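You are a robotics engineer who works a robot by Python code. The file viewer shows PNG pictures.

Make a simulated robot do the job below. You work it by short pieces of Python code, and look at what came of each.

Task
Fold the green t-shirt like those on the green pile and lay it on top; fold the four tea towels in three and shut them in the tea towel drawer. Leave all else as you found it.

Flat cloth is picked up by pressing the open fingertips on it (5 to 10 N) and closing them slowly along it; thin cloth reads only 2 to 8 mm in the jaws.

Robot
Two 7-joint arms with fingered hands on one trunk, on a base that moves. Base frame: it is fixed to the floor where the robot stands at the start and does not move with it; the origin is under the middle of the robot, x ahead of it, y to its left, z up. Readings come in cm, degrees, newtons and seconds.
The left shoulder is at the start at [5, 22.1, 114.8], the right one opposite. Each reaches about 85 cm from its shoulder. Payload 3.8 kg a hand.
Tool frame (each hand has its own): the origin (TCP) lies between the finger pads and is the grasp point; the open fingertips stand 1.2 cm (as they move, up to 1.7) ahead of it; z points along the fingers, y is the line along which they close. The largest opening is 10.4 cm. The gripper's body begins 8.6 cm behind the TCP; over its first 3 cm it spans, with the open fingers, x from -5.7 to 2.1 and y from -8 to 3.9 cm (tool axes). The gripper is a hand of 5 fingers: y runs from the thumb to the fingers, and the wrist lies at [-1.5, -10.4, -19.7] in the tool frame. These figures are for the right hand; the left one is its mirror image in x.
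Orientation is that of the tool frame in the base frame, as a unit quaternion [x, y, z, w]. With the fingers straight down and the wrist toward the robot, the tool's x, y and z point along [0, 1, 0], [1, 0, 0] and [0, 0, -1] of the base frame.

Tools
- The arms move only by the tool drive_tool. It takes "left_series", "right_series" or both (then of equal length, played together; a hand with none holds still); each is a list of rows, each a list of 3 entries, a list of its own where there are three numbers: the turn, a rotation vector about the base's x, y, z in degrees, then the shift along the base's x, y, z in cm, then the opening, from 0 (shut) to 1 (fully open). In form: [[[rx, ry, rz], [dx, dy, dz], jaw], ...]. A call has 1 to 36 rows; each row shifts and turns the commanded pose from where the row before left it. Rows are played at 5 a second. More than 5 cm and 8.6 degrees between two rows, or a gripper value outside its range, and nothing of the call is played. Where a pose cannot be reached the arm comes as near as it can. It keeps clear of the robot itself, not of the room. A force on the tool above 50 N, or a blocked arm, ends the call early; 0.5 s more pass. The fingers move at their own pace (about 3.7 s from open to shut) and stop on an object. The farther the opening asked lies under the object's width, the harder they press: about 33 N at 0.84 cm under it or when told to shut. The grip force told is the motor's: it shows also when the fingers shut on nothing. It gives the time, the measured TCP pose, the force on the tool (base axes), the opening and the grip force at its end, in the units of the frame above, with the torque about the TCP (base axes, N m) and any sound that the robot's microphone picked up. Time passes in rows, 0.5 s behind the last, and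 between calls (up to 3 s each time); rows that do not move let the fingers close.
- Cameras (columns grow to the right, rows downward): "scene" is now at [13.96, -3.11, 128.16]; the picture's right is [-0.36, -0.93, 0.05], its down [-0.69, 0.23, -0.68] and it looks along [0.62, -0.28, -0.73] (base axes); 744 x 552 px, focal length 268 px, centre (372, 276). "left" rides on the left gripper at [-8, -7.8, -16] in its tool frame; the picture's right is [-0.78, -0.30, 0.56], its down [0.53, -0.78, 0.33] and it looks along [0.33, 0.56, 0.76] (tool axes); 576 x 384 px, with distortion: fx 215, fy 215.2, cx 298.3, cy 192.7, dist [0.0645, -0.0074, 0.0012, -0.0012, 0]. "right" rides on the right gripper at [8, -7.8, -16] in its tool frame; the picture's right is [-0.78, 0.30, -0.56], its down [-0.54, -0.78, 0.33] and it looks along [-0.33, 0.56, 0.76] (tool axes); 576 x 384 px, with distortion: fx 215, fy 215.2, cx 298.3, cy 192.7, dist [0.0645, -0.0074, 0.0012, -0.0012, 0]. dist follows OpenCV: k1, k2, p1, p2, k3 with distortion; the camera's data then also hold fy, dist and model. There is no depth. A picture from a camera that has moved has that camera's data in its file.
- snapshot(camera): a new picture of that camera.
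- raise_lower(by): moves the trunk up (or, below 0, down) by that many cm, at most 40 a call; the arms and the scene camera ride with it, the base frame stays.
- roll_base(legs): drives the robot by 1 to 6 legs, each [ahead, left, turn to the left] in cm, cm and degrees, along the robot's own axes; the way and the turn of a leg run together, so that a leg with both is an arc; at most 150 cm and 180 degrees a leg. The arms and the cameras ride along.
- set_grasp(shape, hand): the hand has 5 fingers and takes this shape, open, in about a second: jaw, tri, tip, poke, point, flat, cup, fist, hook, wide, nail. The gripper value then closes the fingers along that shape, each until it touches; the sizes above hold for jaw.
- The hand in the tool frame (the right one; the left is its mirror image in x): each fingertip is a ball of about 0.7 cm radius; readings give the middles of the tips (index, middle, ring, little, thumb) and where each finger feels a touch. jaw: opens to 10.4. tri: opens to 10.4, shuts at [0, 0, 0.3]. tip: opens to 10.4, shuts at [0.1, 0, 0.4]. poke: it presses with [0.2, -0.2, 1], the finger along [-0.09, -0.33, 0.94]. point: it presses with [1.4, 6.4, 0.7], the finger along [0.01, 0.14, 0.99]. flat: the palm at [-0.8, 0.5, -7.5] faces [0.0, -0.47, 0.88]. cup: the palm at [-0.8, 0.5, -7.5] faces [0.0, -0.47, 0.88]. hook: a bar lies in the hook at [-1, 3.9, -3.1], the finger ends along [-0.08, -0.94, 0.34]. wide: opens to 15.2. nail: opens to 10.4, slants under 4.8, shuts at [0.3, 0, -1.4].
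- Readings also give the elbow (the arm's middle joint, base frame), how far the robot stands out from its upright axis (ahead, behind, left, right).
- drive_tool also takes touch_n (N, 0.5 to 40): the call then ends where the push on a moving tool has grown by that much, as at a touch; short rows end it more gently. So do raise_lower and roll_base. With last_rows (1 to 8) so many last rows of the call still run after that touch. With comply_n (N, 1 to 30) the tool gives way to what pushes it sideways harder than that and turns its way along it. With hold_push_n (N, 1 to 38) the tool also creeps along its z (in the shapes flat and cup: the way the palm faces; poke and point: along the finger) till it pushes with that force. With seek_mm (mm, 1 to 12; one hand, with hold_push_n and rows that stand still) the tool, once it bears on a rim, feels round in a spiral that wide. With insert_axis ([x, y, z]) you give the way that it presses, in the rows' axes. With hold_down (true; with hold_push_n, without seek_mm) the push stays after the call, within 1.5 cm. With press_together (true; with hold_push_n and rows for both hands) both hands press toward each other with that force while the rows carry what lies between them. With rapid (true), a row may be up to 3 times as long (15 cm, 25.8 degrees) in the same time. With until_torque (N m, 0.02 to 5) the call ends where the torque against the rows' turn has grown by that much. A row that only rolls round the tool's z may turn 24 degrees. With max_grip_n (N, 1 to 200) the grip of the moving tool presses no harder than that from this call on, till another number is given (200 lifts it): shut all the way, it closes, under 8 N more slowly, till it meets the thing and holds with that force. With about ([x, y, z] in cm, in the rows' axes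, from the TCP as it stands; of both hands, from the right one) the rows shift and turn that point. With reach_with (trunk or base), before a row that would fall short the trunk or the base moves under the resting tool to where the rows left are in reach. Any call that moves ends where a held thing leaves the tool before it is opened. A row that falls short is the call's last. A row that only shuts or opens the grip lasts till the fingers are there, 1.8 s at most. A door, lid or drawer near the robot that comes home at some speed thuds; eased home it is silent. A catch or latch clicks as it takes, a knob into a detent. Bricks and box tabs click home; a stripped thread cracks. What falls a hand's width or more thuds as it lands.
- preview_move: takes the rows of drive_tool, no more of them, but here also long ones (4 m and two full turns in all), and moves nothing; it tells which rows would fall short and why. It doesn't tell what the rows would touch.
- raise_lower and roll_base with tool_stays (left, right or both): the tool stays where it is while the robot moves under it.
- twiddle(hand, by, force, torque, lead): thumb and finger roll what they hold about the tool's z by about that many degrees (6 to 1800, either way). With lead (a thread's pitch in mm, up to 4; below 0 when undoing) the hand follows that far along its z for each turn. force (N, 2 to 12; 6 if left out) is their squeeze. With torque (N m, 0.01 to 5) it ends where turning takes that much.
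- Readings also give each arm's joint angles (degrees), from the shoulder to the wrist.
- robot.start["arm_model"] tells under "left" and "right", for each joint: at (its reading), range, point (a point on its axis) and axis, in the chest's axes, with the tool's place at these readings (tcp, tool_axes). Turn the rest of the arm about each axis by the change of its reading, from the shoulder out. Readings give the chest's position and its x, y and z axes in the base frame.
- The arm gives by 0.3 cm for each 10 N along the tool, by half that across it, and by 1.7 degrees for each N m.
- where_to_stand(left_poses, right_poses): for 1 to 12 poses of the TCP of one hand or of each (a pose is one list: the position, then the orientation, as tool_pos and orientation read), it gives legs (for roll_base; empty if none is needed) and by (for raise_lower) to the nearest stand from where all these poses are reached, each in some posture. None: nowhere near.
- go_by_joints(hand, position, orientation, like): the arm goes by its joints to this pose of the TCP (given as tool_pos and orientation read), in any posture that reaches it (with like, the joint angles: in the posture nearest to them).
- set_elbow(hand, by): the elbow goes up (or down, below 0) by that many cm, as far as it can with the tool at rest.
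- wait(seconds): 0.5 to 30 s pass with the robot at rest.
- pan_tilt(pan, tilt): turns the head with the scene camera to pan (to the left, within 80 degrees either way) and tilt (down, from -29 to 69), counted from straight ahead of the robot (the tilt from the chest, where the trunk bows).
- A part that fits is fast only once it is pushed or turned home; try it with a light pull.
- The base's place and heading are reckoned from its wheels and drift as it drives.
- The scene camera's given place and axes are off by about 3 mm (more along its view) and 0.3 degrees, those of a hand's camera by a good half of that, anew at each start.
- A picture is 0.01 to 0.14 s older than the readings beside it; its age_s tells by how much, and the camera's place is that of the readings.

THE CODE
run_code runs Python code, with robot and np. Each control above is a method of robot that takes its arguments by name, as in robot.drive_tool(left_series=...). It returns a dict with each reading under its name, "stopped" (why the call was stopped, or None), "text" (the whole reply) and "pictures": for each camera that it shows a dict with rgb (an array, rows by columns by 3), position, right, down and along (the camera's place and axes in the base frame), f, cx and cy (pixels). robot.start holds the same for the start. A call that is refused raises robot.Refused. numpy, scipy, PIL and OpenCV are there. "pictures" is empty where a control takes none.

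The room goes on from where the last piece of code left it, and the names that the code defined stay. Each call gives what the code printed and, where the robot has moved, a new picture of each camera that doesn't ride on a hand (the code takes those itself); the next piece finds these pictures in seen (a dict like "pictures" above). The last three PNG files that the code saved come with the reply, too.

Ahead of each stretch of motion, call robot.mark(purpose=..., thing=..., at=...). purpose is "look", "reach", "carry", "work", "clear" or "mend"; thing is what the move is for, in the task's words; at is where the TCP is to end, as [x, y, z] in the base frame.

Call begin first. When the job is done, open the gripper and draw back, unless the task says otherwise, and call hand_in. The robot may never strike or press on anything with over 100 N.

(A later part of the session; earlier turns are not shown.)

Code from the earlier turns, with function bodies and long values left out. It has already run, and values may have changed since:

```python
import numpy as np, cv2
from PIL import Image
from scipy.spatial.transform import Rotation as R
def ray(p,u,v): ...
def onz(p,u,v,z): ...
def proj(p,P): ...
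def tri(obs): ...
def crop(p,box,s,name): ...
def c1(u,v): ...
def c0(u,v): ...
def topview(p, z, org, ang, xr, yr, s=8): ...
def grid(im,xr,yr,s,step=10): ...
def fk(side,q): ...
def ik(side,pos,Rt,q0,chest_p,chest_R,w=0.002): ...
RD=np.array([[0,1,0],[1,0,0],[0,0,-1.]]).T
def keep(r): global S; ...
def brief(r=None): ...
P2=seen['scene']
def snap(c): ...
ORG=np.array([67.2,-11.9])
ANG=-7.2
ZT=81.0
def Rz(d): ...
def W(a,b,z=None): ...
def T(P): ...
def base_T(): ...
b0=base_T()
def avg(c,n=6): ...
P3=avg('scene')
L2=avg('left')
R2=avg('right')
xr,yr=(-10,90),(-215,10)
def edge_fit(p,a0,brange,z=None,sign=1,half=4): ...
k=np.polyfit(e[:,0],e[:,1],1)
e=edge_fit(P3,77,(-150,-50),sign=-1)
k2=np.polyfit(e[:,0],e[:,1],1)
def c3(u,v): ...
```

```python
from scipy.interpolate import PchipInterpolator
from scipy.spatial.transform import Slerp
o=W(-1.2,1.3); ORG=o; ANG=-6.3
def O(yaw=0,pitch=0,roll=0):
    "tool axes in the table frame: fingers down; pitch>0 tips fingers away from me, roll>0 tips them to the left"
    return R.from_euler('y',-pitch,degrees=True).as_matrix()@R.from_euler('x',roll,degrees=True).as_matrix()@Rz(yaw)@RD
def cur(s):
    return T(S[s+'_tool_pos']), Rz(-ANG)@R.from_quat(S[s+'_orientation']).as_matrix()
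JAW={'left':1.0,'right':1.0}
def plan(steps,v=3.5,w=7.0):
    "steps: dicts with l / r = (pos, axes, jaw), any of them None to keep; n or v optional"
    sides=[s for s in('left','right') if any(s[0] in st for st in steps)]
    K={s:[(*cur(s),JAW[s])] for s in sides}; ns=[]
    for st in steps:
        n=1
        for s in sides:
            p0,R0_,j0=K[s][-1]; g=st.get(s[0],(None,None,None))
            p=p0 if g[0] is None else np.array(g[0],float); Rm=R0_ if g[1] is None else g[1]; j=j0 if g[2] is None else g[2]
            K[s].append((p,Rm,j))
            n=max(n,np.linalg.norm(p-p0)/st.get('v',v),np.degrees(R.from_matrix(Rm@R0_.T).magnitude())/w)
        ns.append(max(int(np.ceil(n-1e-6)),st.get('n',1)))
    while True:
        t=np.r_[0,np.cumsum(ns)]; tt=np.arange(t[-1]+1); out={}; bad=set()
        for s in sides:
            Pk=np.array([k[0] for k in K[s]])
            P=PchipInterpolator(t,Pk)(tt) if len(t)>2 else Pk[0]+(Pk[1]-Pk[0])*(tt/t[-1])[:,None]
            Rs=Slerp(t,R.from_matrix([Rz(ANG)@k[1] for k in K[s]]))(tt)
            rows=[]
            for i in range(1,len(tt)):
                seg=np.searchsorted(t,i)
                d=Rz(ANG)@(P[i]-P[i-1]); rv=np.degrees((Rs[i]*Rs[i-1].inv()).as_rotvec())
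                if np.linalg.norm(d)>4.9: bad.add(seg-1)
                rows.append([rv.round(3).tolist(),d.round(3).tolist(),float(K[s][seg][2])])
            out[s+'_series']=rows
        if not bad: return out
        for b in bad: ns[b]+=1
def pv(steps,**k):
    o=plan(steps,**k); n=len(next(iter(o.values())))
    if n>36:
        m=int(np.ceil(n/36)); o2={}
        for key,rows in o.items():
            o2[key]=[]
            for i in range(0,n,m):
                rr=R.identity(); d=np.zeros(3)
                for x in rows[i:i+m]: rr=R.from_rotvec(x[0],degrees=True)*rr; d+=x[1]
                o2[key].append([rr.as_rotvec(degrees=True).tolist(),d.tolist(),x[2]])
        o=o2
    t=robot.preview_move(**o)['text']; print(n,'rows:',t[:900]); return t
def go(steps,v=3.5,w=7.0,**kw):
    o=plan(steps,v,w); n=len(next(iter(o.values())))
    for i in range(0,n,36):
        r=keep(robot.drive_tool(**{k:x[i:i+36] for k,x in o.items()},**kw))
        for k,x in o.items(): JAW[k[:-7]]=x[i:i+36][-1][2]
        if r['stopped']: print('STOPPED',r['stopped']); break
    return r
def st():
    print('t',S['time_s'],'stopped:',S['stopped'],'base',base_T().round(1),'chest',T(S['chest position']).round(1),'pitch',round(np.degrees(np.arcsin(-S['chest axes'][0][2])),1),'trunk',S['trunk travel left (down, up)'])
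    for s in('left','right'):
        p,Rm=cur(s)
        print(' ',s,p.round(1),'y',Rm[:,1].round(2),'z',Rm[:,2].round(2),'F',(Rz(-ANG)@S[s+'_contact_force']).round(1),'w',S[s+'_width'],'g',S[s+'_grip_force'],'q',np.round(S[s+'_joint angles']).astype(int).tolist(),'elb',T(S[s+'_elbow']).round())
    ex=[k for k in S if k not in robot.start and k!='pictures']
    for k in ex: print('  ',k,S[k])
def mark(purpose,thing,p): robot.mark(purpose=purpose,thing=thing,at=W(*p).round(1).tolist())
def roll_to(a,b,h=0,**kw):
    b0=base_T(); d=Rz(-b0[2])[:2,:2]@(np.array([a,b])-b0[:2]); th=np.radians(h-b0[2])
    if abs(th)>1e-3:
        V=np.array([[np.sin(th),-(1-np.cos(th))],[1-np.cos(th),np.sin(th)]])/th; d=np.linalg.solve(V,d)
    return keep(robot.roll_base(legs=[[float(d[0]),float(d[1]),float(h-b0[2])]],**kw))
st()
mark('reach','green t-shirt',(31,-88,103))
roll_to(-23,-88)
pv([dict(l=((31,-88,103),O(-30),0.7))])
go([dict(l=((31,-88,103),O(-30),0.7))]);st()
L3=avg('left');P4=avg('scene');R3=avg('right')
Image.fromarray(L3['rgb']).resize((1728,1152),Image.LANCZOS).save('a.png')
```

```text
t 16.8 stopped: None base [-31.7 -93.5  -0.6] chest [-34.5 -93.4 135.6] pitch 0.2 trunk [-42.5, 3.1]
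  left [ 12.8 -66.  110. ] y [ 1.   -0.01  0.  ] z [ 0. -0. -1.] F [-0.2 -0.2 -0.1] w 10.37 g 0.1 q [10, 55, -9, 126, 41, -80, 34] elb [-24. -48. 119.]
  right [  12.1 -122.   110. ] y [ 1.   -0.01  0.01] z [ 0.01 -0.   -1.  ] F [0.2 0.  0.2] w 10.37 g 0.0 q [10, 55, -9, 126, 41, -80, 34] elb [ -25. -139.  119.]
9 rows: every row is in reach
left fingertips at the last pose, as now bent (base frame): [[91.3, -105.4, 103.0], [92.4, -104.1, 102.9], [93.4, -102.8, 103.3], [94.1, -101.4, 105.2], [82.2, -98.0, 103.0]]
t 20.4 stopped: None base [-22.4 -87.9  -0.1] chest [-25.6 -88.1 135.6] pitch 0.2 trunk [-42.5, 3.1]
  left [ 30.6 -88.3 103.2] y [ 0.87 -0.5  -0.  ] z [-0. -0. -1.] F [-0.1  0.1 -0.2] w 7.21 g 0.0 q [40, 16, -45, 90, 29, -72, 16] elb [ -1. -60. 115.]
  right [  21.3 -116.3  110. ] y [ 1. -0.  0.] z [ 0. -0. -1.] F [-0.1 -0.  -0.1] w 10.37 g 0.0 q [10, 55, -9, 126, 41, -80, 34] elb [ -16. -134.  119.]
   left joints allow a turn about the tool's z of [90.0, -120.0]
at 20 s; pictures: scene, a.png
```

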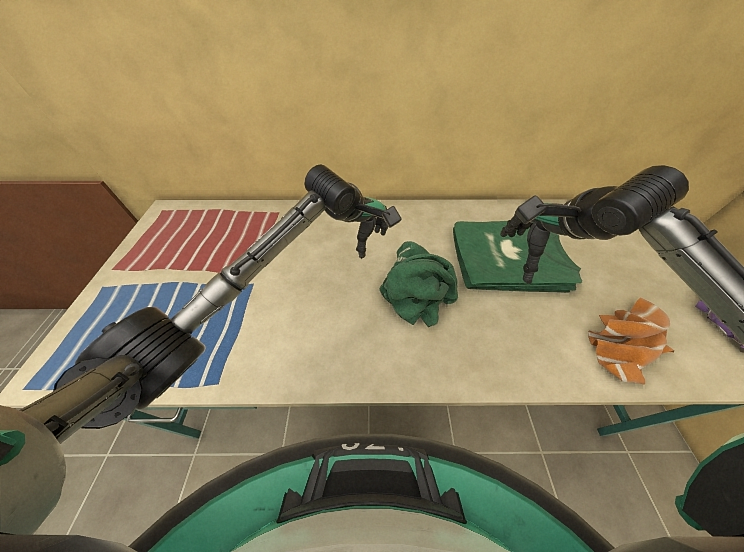

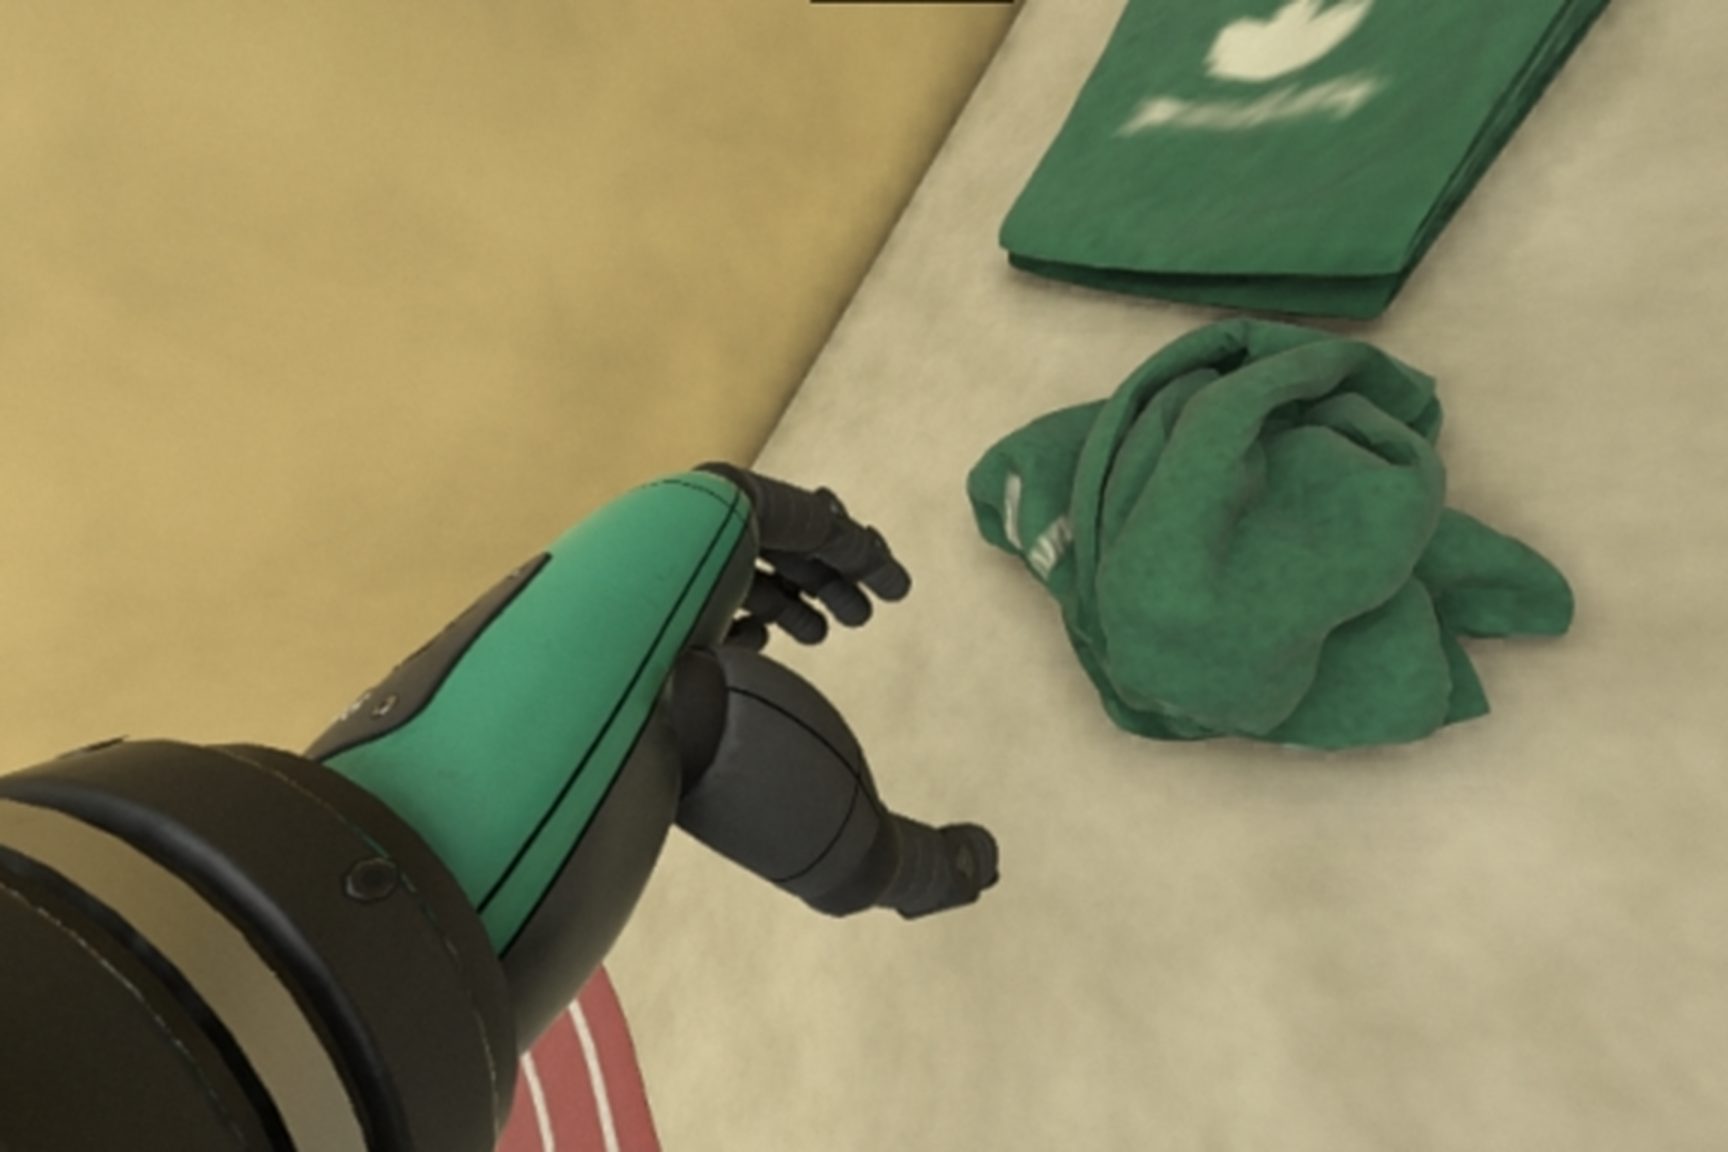

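```python
def enh(p,box,s,gain=2.0):
    im=np.array(Image.fromarray(p['rgb']).crop(box).resize((int((box[2]-box[0])*s),int((box[3]-box[1])*s)),Image.BICUBIC)).astype(float)
    return np.clip((im-15)*gain,0,255).astype(np.uint8)
Image.fromarray(enh(L3,(315,95,535,260),7)).save('a.png')
Image.fromarray(enh(P4,(370,232,470,335),11)).save('b.png')
uv=proj(R3,W(32,-98,86))[0].astype(int);print(uv)
Image.fromarray(enh(R3,(uv[0]-90,uv[1]-75,uv[0]+90,uv[1]+75),7)).save('c.png')
```

```text
[150 154]
at 20 s; pictures: a.png, b.png, c.png
```

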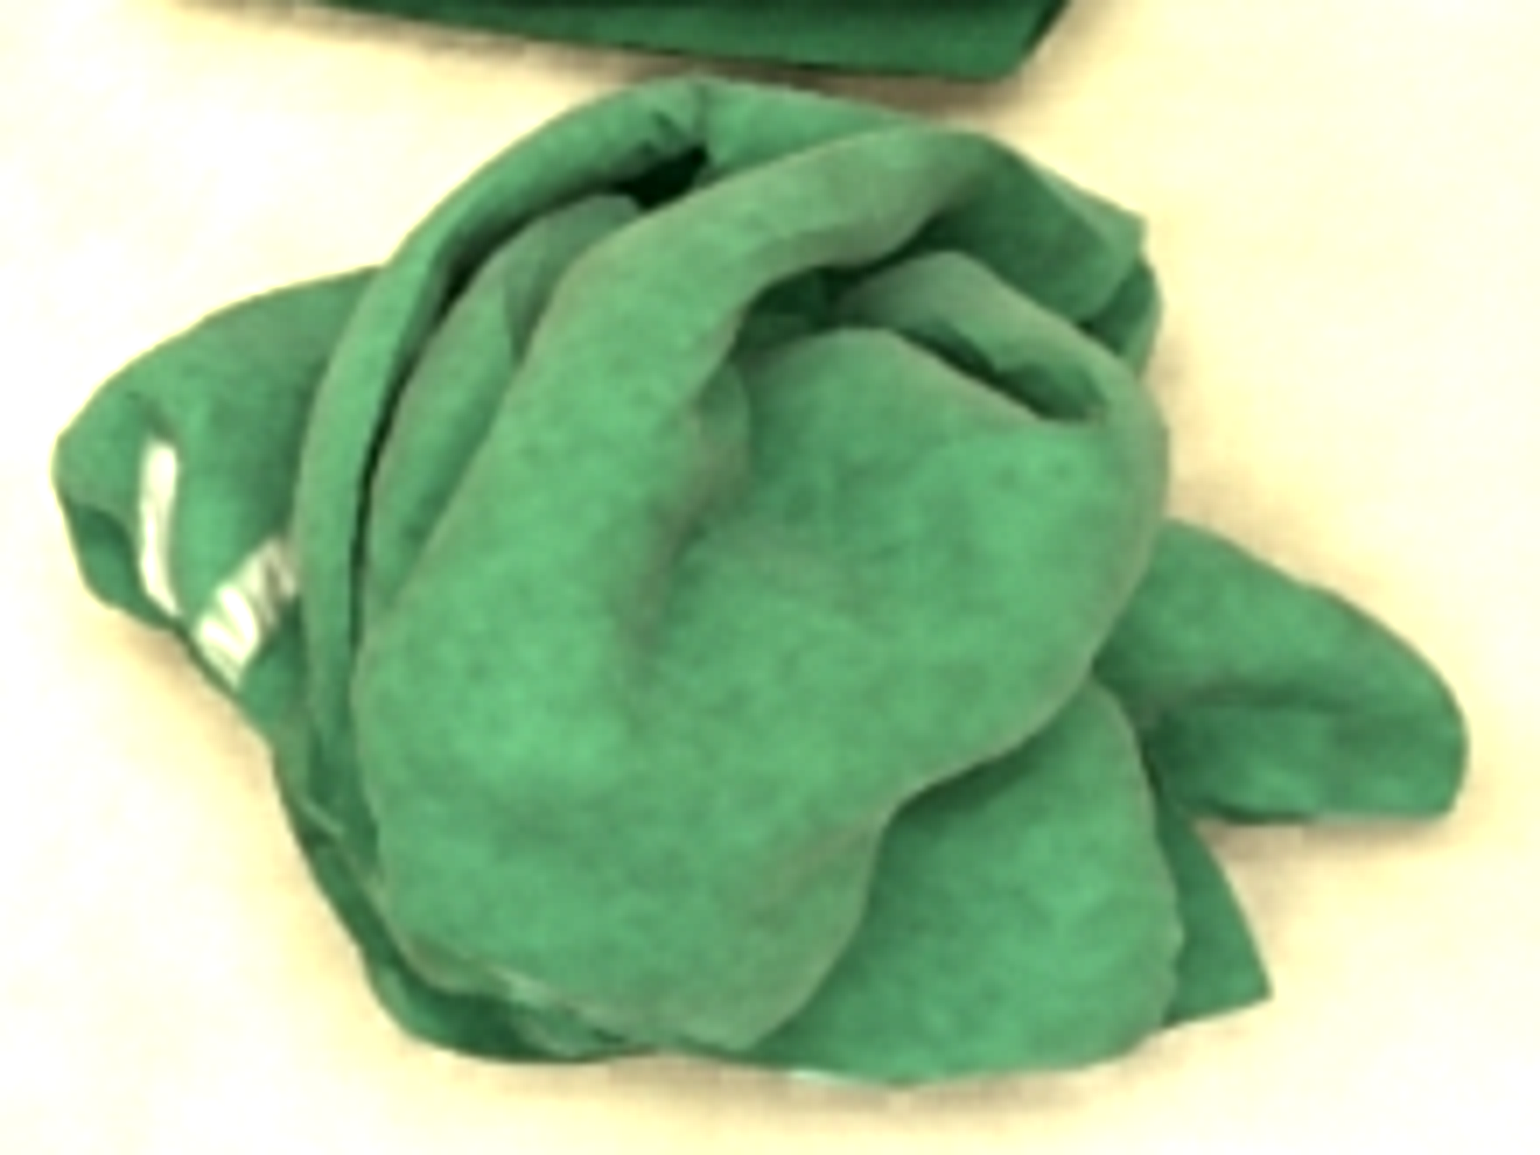

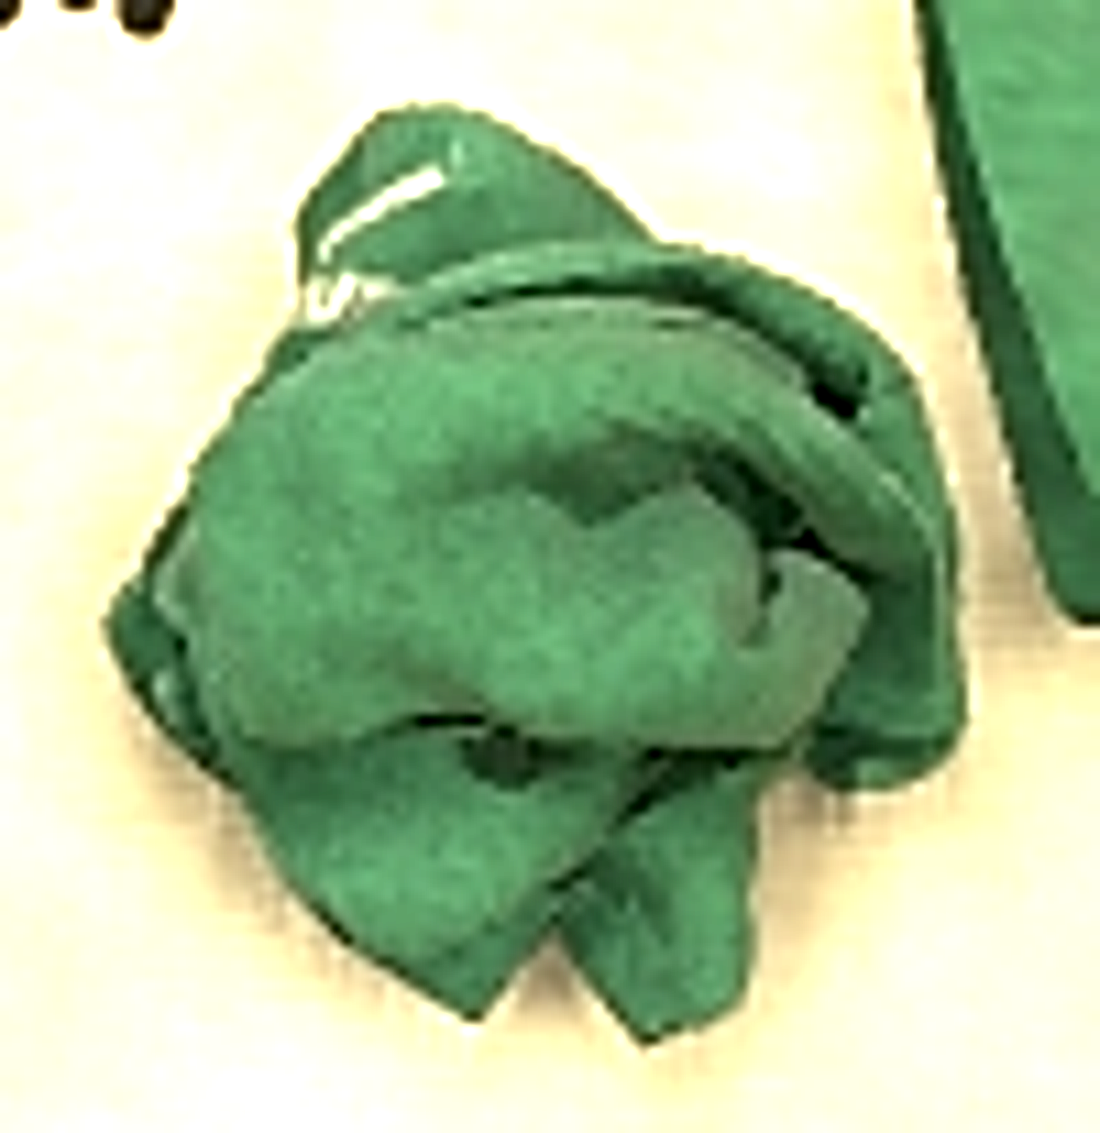

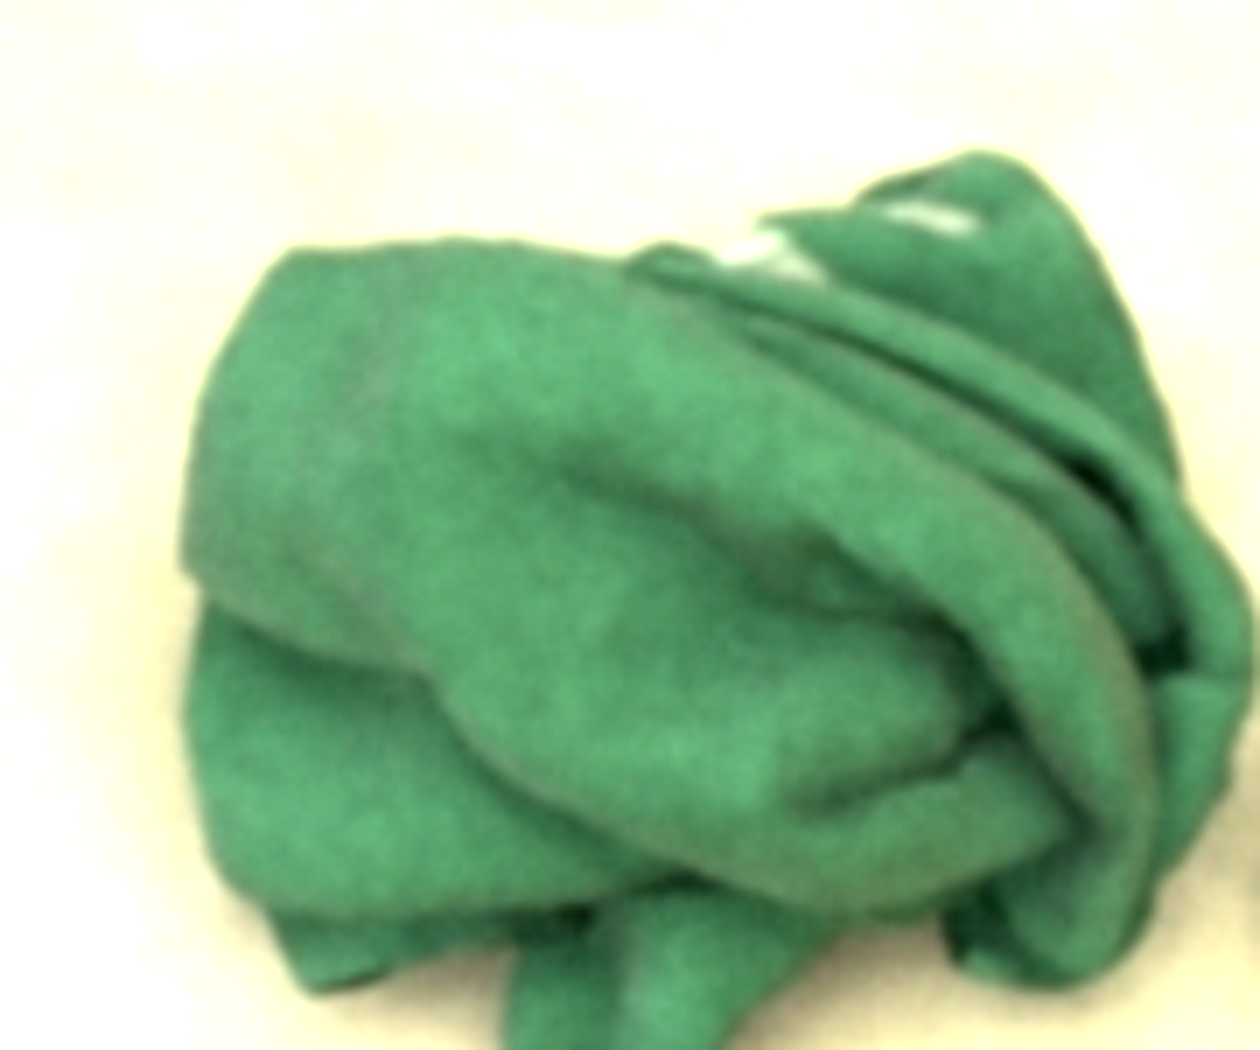

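```python
X,res=tri([(P4,370+478/11,232+1022/11),(L3,315+1270/7,95+996/7),(R3,60+315/7,79+993/7)]);print(T(X).round(1),np.round(res,2))
print(T(onz(L3,315+1270/7,95+996/7,81.5)),T(onz(P4,370+478/11,232+1022/11,81.5)))
X,res=tri([(P4,370+440/11,232+955/11),(L3,315+1180/7,95+940/7),(R3,60+310/7,79+920/7)]);print('bulge',T(X).round(1),np.round(res,2))
X,res=tri([(P4,370+650/11,232+1047/11),(L3,315+1452/7,95+815/7)]);print('prot',T(X).round(1),np.round(res,2))
pv([dict(l=((22,-97.5,86),O(-10),0.5)),dict(l=((22,-97.5,81.5),None,0.5))])
pv([dict(l=((22,-97.5,86),O(-10),0.5)),dict(l=((20,-90,120),O(-30,20),0.5)),dict(l=((18,-82,168),O(-40,70),0.5))])
xr,yr=(-10,90),(-215,10)
Image.fromarray(grid(topview(P4,ZT,ORG,ANG,xr,yr,7),xr,yr,7)).save('c.png')
```

```text
[ 20.1 -99.4  81.6] [0.52 0.2  0.65]
[ 19.94510024 -99.35924967  81.5       ] [ 19.7344487  -99.71330302  81.5       ]
bulge [ 21.3 -98.8  83.3] [0.53 0.47 0.56]
prot [  19.3 -104.    80.8] [0.14 0.14]
9 rows: every row is in reach
left fingertips at the last pose, as now bent (base frame): [[81.3, -111.5, 81.1], [81.8, -109.9, 81.1], [82.4, -108.4, 81.5], [82.9, -107.0, 82.9], [73.2, -108.5, 81.2]]
33 rows: every row is in reach
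left fingertips at the last pose, as now bent (base frame): [[76.1, -97.2, 170.6], [76.6, -96.0, 171.7], [76.7, -94.8, 172.8], [75.9, -93.7, 174.3], [74.6, -91.0, 164.7]]
at 20 s; pictures: scene, c.png
```

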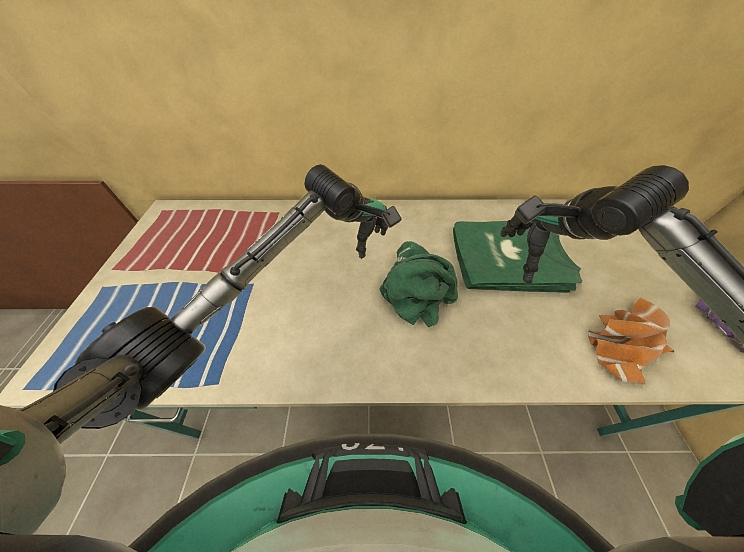

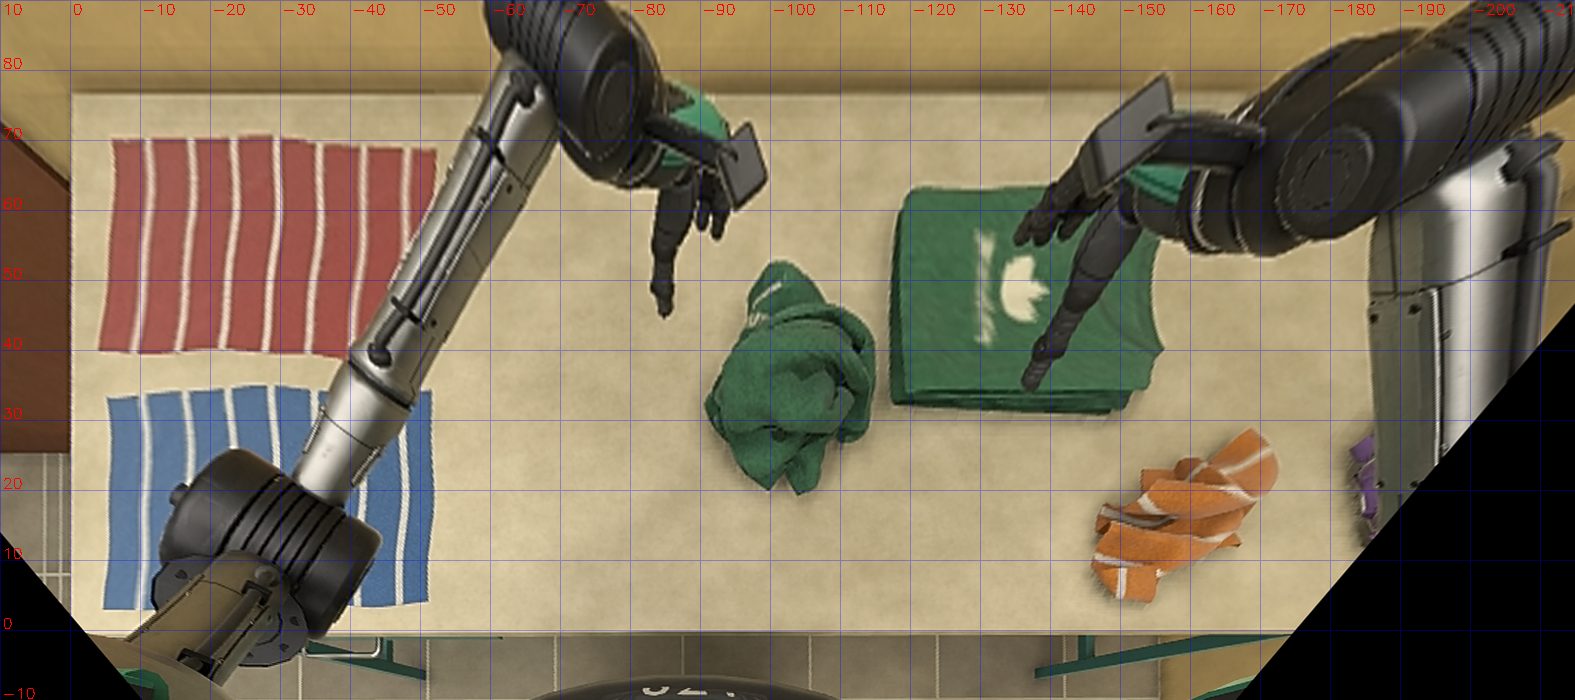

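```python
mark('reach','green t-shirt',(21.5,-98.8,82))
go([dict(l=((23,-96.5,96),O(-10),0.6),r=((17,-122,107),None,None)),dict(l=((21.5,-98.8,86.5),O(-3),0.6),r=((13,-126,104),None,None))])
go([dict(l=((21.5,-98.8,80.5),None,None),v=0.6)],touch_n=5);st()
Image.fromarray(avg('left',2)['rgb']).resize((1152,768),Image.LANCZOS).save('a.png')
```

```text
STOPPED stopped in row 5 (left hand): the force on the tool changed by as much as was asked; the commanded pose now lies on the row's line, as far along as the tool got
t 24.8 stopped: stopped in row 5 (left hand): the force on the tool changed by as much as was asked; the commanded pose now lies on the row's line, as far along as the tool got base [-22.4 -87.9  -0.1] chest [-25.5 -88.1 135.5] pitch 0.2 trunk [-42.5, 3.2]
  left [ 21.6 -98.8  84.6] y [ 1.   -0.05  0.01] z [ 0.01  0.   -1.  ] F [-0.6  0.1  3.6] w 6.2 g 0.0 q [30, -1, -66, 69, -8, -65, 67] elb [ -6. -69. 111.]
  right [  13.1 -126.   104. ] y [ 1. -0.  0.] z [ 0. -0. -1.] F [-0.1 -0.  -0.4] w 10.37 g 0.1 q [-34, 50, 28, 130, 46, -64, 17] elb [ -30. -134.  120.]
   left joints allow a turn about the tool's z of [110.0, -20.0]
   stopped in row 5 (left hand) the force on the tool changed by as much as was asked; the commanded pose now lies on the row's line, as far along as the tool got
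at 25 s; pictures: scene, a.png
```

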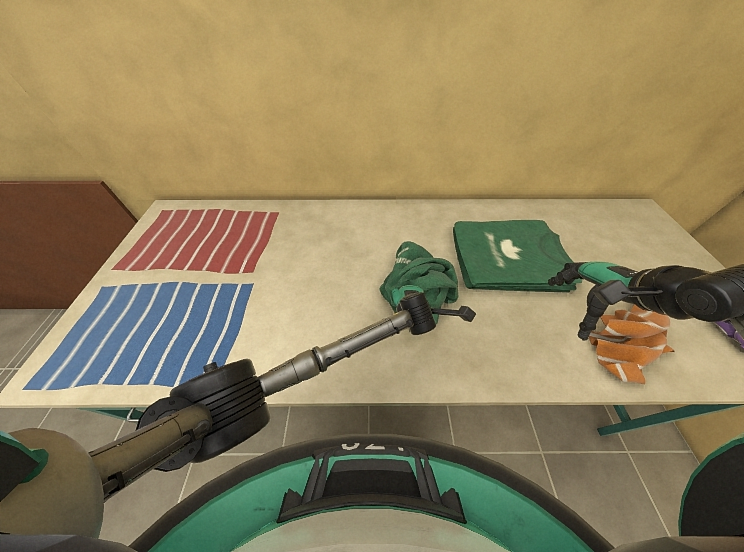

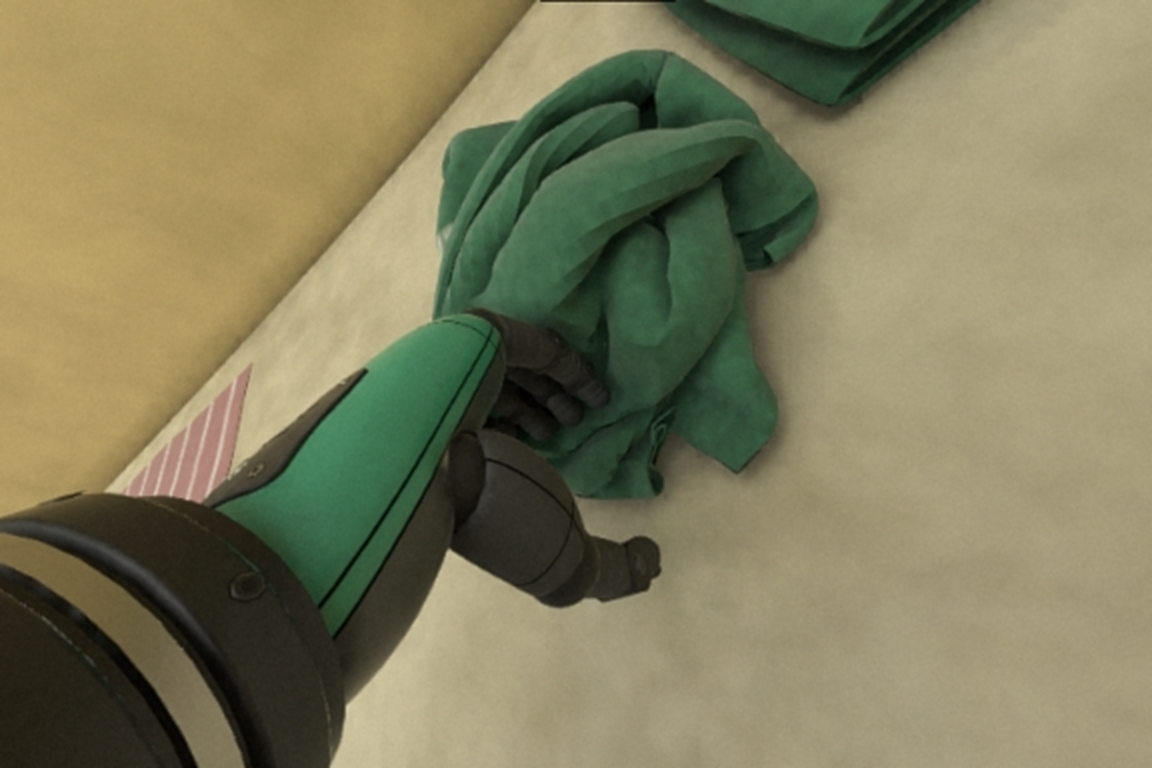

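```python
L4=avg('left');R4=avg('right')
Image.fromarray(enh(L4,(210,110,410,310),6,1.8)).save('a.png')
uv=proj(R4,W(26,-99,84))[0].astype(int);print(uv)
Image.fromarray(R4['rgb']).resize((1152,768),Image.LANCZOS).save('b.png')
crop(avg('scene'),(440,205,600,305),9,'c.png')
print(S['text'])
```

```text
[97 93]
time_s: 24.8
left_tool_pos: [76.76, -111.04, 84.6]
left_orientation: [0.762, 0.648, 0.005, 0.004]
left_contact_force: [-0.6, 0.2, 3.6]
left_ft_torque: [-0.02, -0.16, 0.0]
left_width: 6.2
left_grip_force: 0.0
left_shape: jaw
left_fingertips: [[-0.66, 3.81, 0.44], [1.07, 3.74, 0.35], [2.76, 3.86, -0.01], [4.15, 4.12, -1.39], [-0.01, -3.82, 0.3]]
left_joint angles: [29.5, -1.3, -66.2, 68.7, -8.3, -65.2, 66.9]
left_elbow: [52.42, -78.8, 110.69]
right_tool_pos: [65.33, -137.11, 103.98]
right_orientation: [0.746, 0.666, 0.0, 0.002]
right_contact_force: [-0.1, 0.0, -0.4]
right_ft_torque: [0.0, -0.05, -0.01]
right_width: 10.37
right_grip_force: 0.1
right_shape: jaw
right_fingertips: [[0.61, 5.83, 0.3], [-1.04, 5.89, 0.44], [-2.84, 5.9, -0.01], [-4.26, 5.72, -1.9], [0.03, -5.97, 0.27]]
right_joint angles: [-34.4, 50.1, 27.7, 129.7, 46.4, -64.4, 16.7]
right_elbow: [22.11, -139.98, 119.51]
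left joints allow a turn about the tool's z of: [110.0, -20.0]
trunk travel left (down, up): [-42.5, 3.2]
robot x, y, heading: [34.3, -95.35, -6.4]
stands out: [51.0, 39.0, 33.0, 53.0]
chest position: [31.11, -95.27, 135.52]
chest axes: [[0.9936, -0.1126, -0.0034], [0.1126, 0.9936, 0.0001], [0.0033, -0.0005, 1.0]]
head pan, tilt: [0.0, 52.0]
stopped in row 5 (left hand): the force on the tool changed by as much as was asked; the commanded pose now lies on the row's line, as far along as the tool got
at 25 s; pictures: a.png, b.png, c.png
```

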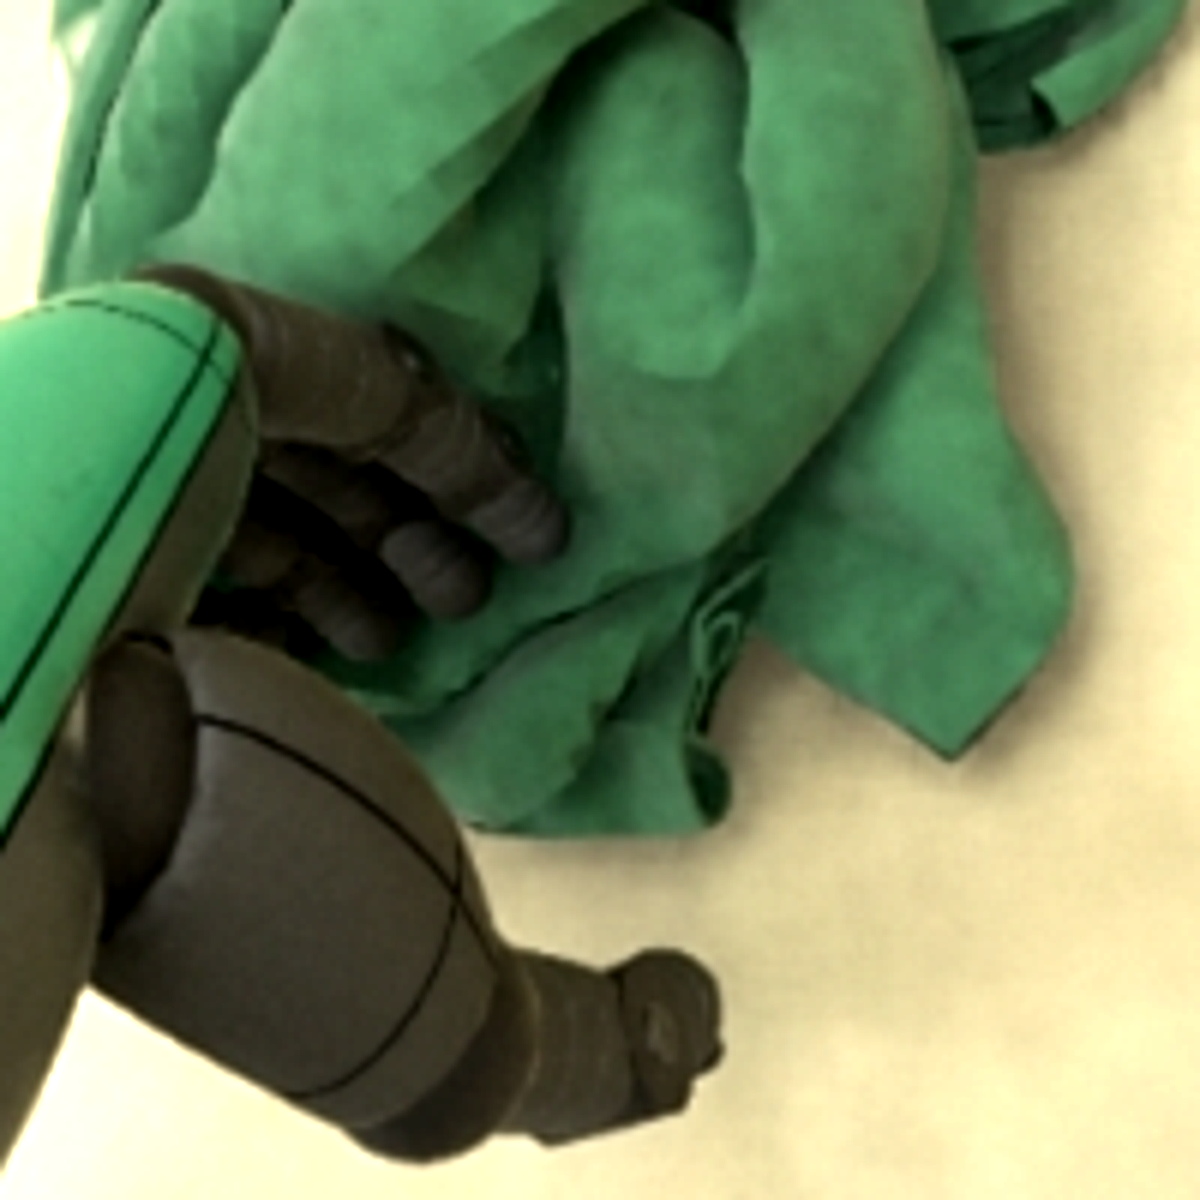

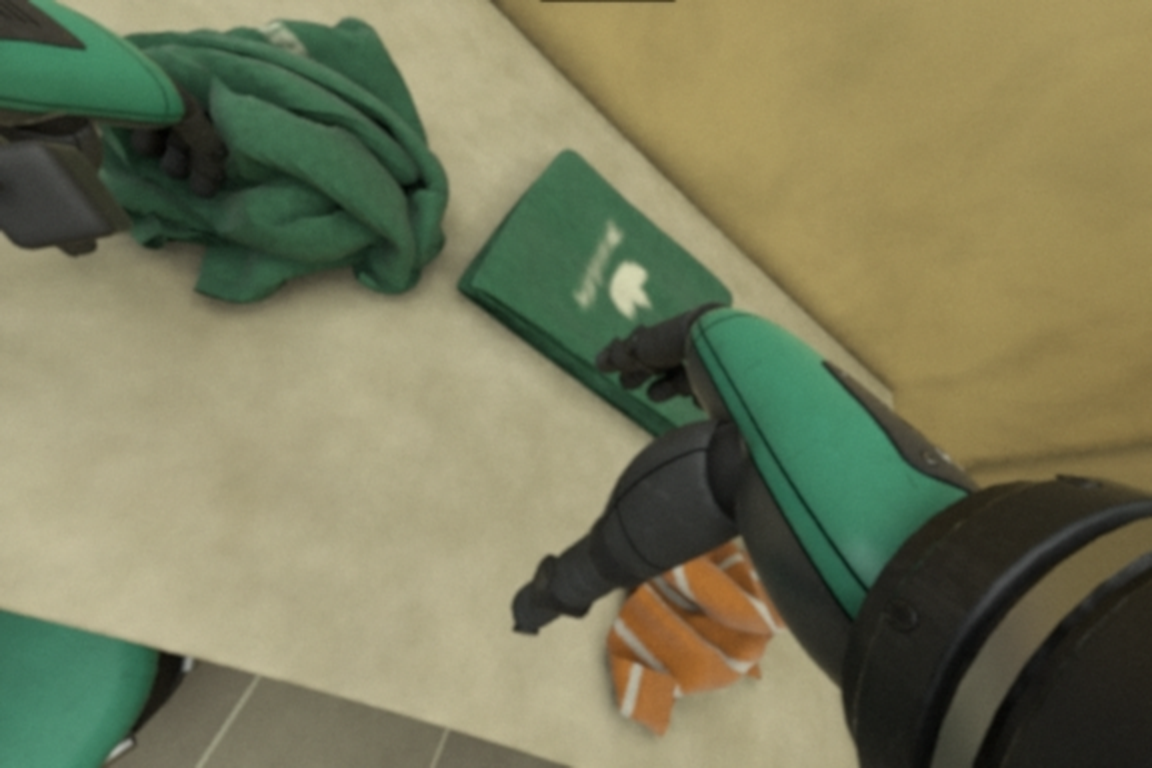

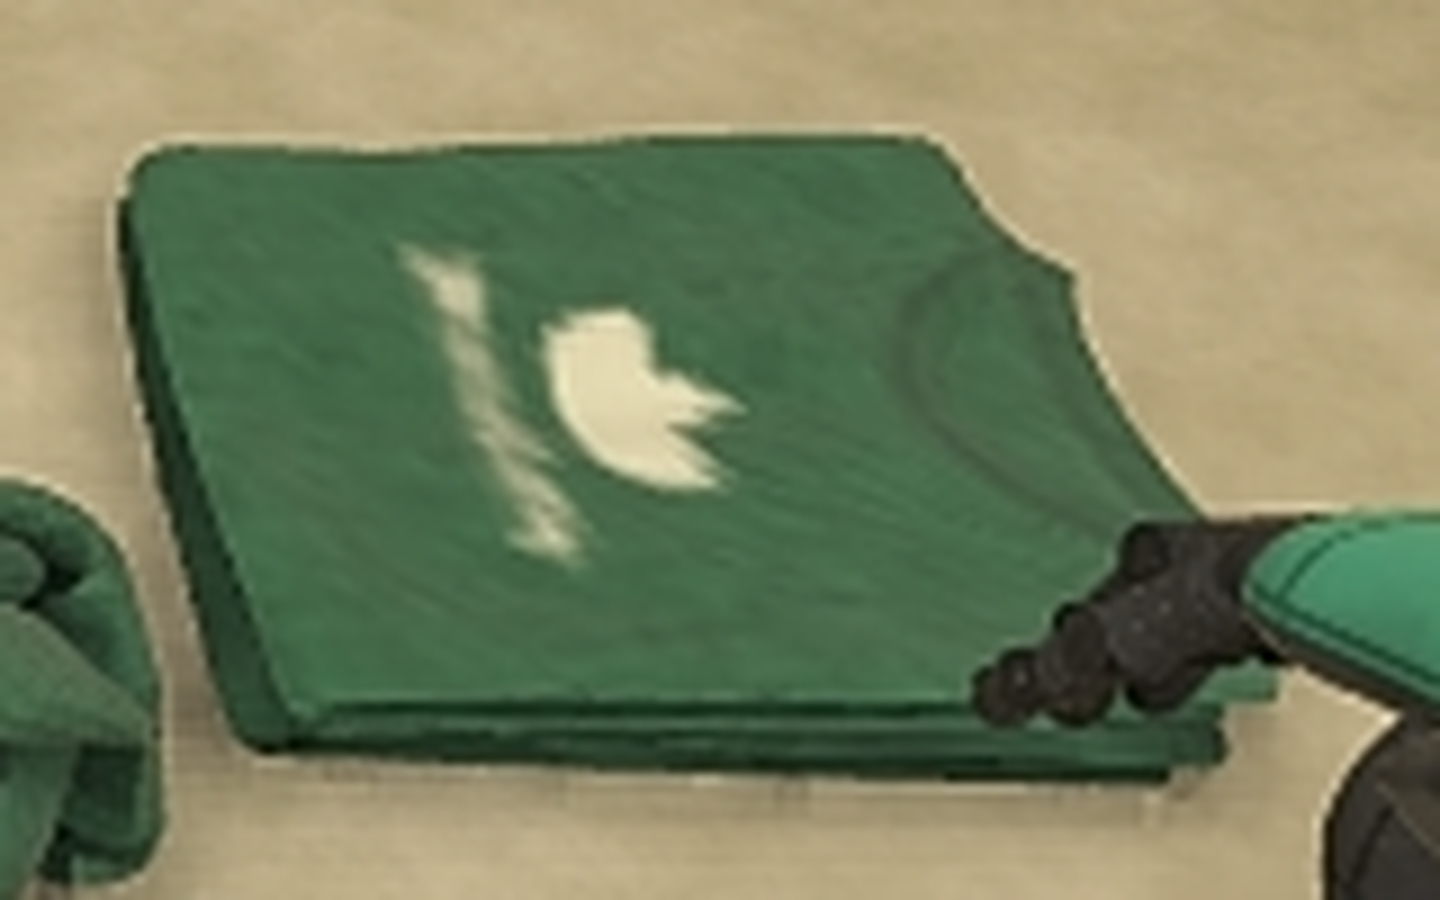

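```python
X,res=tri([(L4,210+953/6,110+760/6),(R4,195/2,292/2)]);print(T(X).round(1),np.round(res,2))
for uv in [(953,760),(1072,580),(1000,420),(760,630),(880,500),(720,820),(700,560)]:
    print(uv,T(onz(L4,210+uv[0]/6,110+uv[1]/6,81.5)).round(1))
```

```text
[  19.4 -103.2   82.4] [0.31 0.31]
(953, 760) [  19.4 -103.    81.5]
(1072, 580) [  20.7 -105.8   81.5]
(1000, 420) [  23.5 -106.4   81.5]
(760, 630) [  22.8 -101.4   81.5]
(880, 500) [  23.5 -104.2   81.5]
(720, 820) [ 20.4 -99.3  81.5]
(700, 560) [  24.5 -101.    81.5]
at 25 s; pictures: none, as the robot has not moved
```

```python
mark('reach','green t-shirt',(20.3,-104.2,82))
go([dict(l=((19.5,-100,88),O(-5),0.36),n=2),dict(l=((18.8,-104,87),O(-10),0.36),n=3),dict(l=((20.2,-104.2,84.5),O(-10),0.36),n=2)])
go([dict(l=((20.2,-104.2,80.5),None,None),v=0.4)],touch_n=5);st()
L4=avg('left',3)
Image.fromarray(enh(L4,(210,110,410,310),5,1.8)).save('a.png')
```

```text
STOPPED stopped in row 5 (left hand): the force on the tool changed by as much as was asked; the commanded pose now lies on the row's line, as far along as the tool got
t 28.1 stopped: stopped in row 5 (left hand): the force on the tool changed by as much as was asked; the commanded pose now lies on the row's line, as far along as the tool got base [-22.4 -87.9  -0.1] chest [-25.6 -88.1 135.5] pitch 0.2 trunk [-42.5, 3.2]
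  left [  20.2 -104.3   83.3] y [ 0.98 -0.18 -0.  ] z [-0.  0. -1.] F [-1.1  0.3  3.6] w 3.53 g 0.1 q [42, -7, -86, 57, 7, -59, 76] elb [ -2. -73. 114.]
  right [  13. -126.  104.] y [ 1. -0.  0.] z [ 0. -0. -1.] F [ 0.2 -0.2 -0.1] w 10.37 g 0.1 q [-34, 50, 28, 130, 46, -64, 17] elb [ -30. -134.  120.]
   left joints allow a turn about the tool's z of [50.0, -20.0]
   stopped in row 5 (left hand) the force on the tool changed by as much as was asked; the commanded pose now lies on the row's line, as far along as the tool got
at 28 s; pictures: scene, a.png
```

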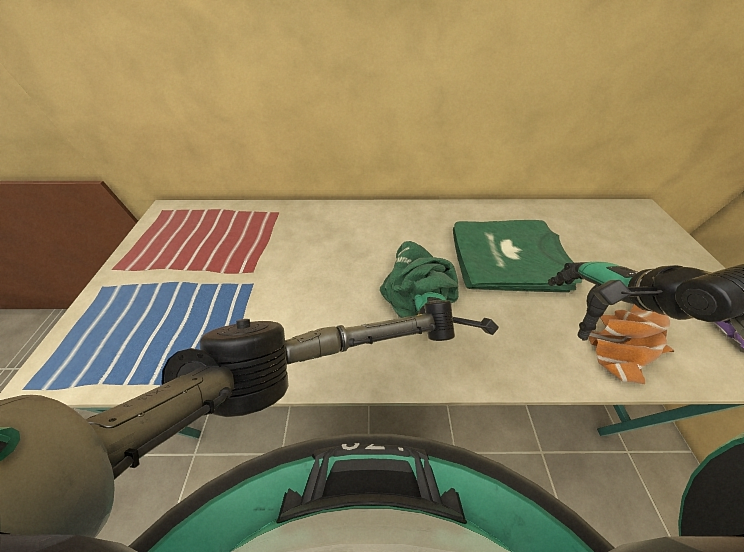

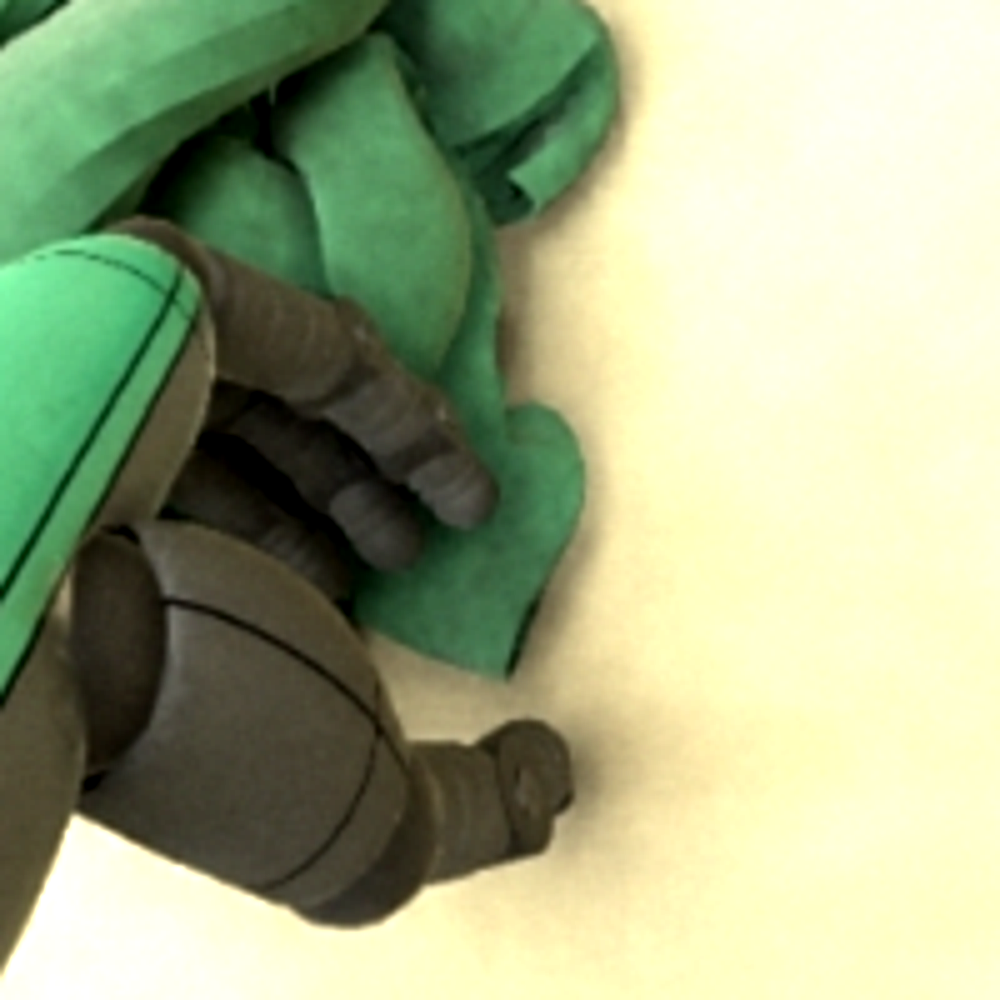

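```python
Z=[0,0,0]
def pinch(sides,n=6,push=7,**kw):
    o={}
    for s in sides:
        j=JAW[s]; o[s+'_series']=[[Z,Z,float(max(0,j*(1-(i+1)/n)))] for i in range(n)]+[[Z,Z,0]]*2
        JAW[s]=0.0
    return keep(robot.drive_tool(hold_push_n=push,**o,**kw))
mark('reach','green t-shirt',(20.3,-104.2,82))
pinch(['left']);st()
L4=avg('left',3)
Image.fromarray(enh(L4,(210,110,410,310),5,1.8)).save('a.png')
```

```text
t 31.6 stopped: stopped in row 8 (left hand): the held thing left the tool; the commanded pose is now the measured one base [-22.4 -87.9  -0.1] chest [-25.5 -88.1 135.5] pitch 0.2 trunk [-42.5, 3.1]
  left [  20.4 -104.3   83.1] y [ 0.98 -0.18 -0.  ] z [-0. -0. -1.] F [1.  0.5 5. ] w 0.0 g 0.0 q [42, -7, -86, 57, 6, -58, 76] elb [ -2. -73. 114.]
  right [  13.1 -126.   104. ] y [ 1. -0.  0.] z [ 0. -0. -1.] F [ 0.  -0.2 -0.1] w 10.37 g 0.1 q [-34, 50, 28, 130, 46, -64, 17] elb [ -30. -134.  120.]
   left_mean force [0.72, -0.16, 5.8]
   right_mean force [-0.02, -0.09, 0.21]
   left joints allow a turn about the tool's z of [50.0, -10.0]
   stopped in row 8 (left hand) the held thing left the tool; the commanded pose is now the measured one
at 32 s; pictures: scene, a.png
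```

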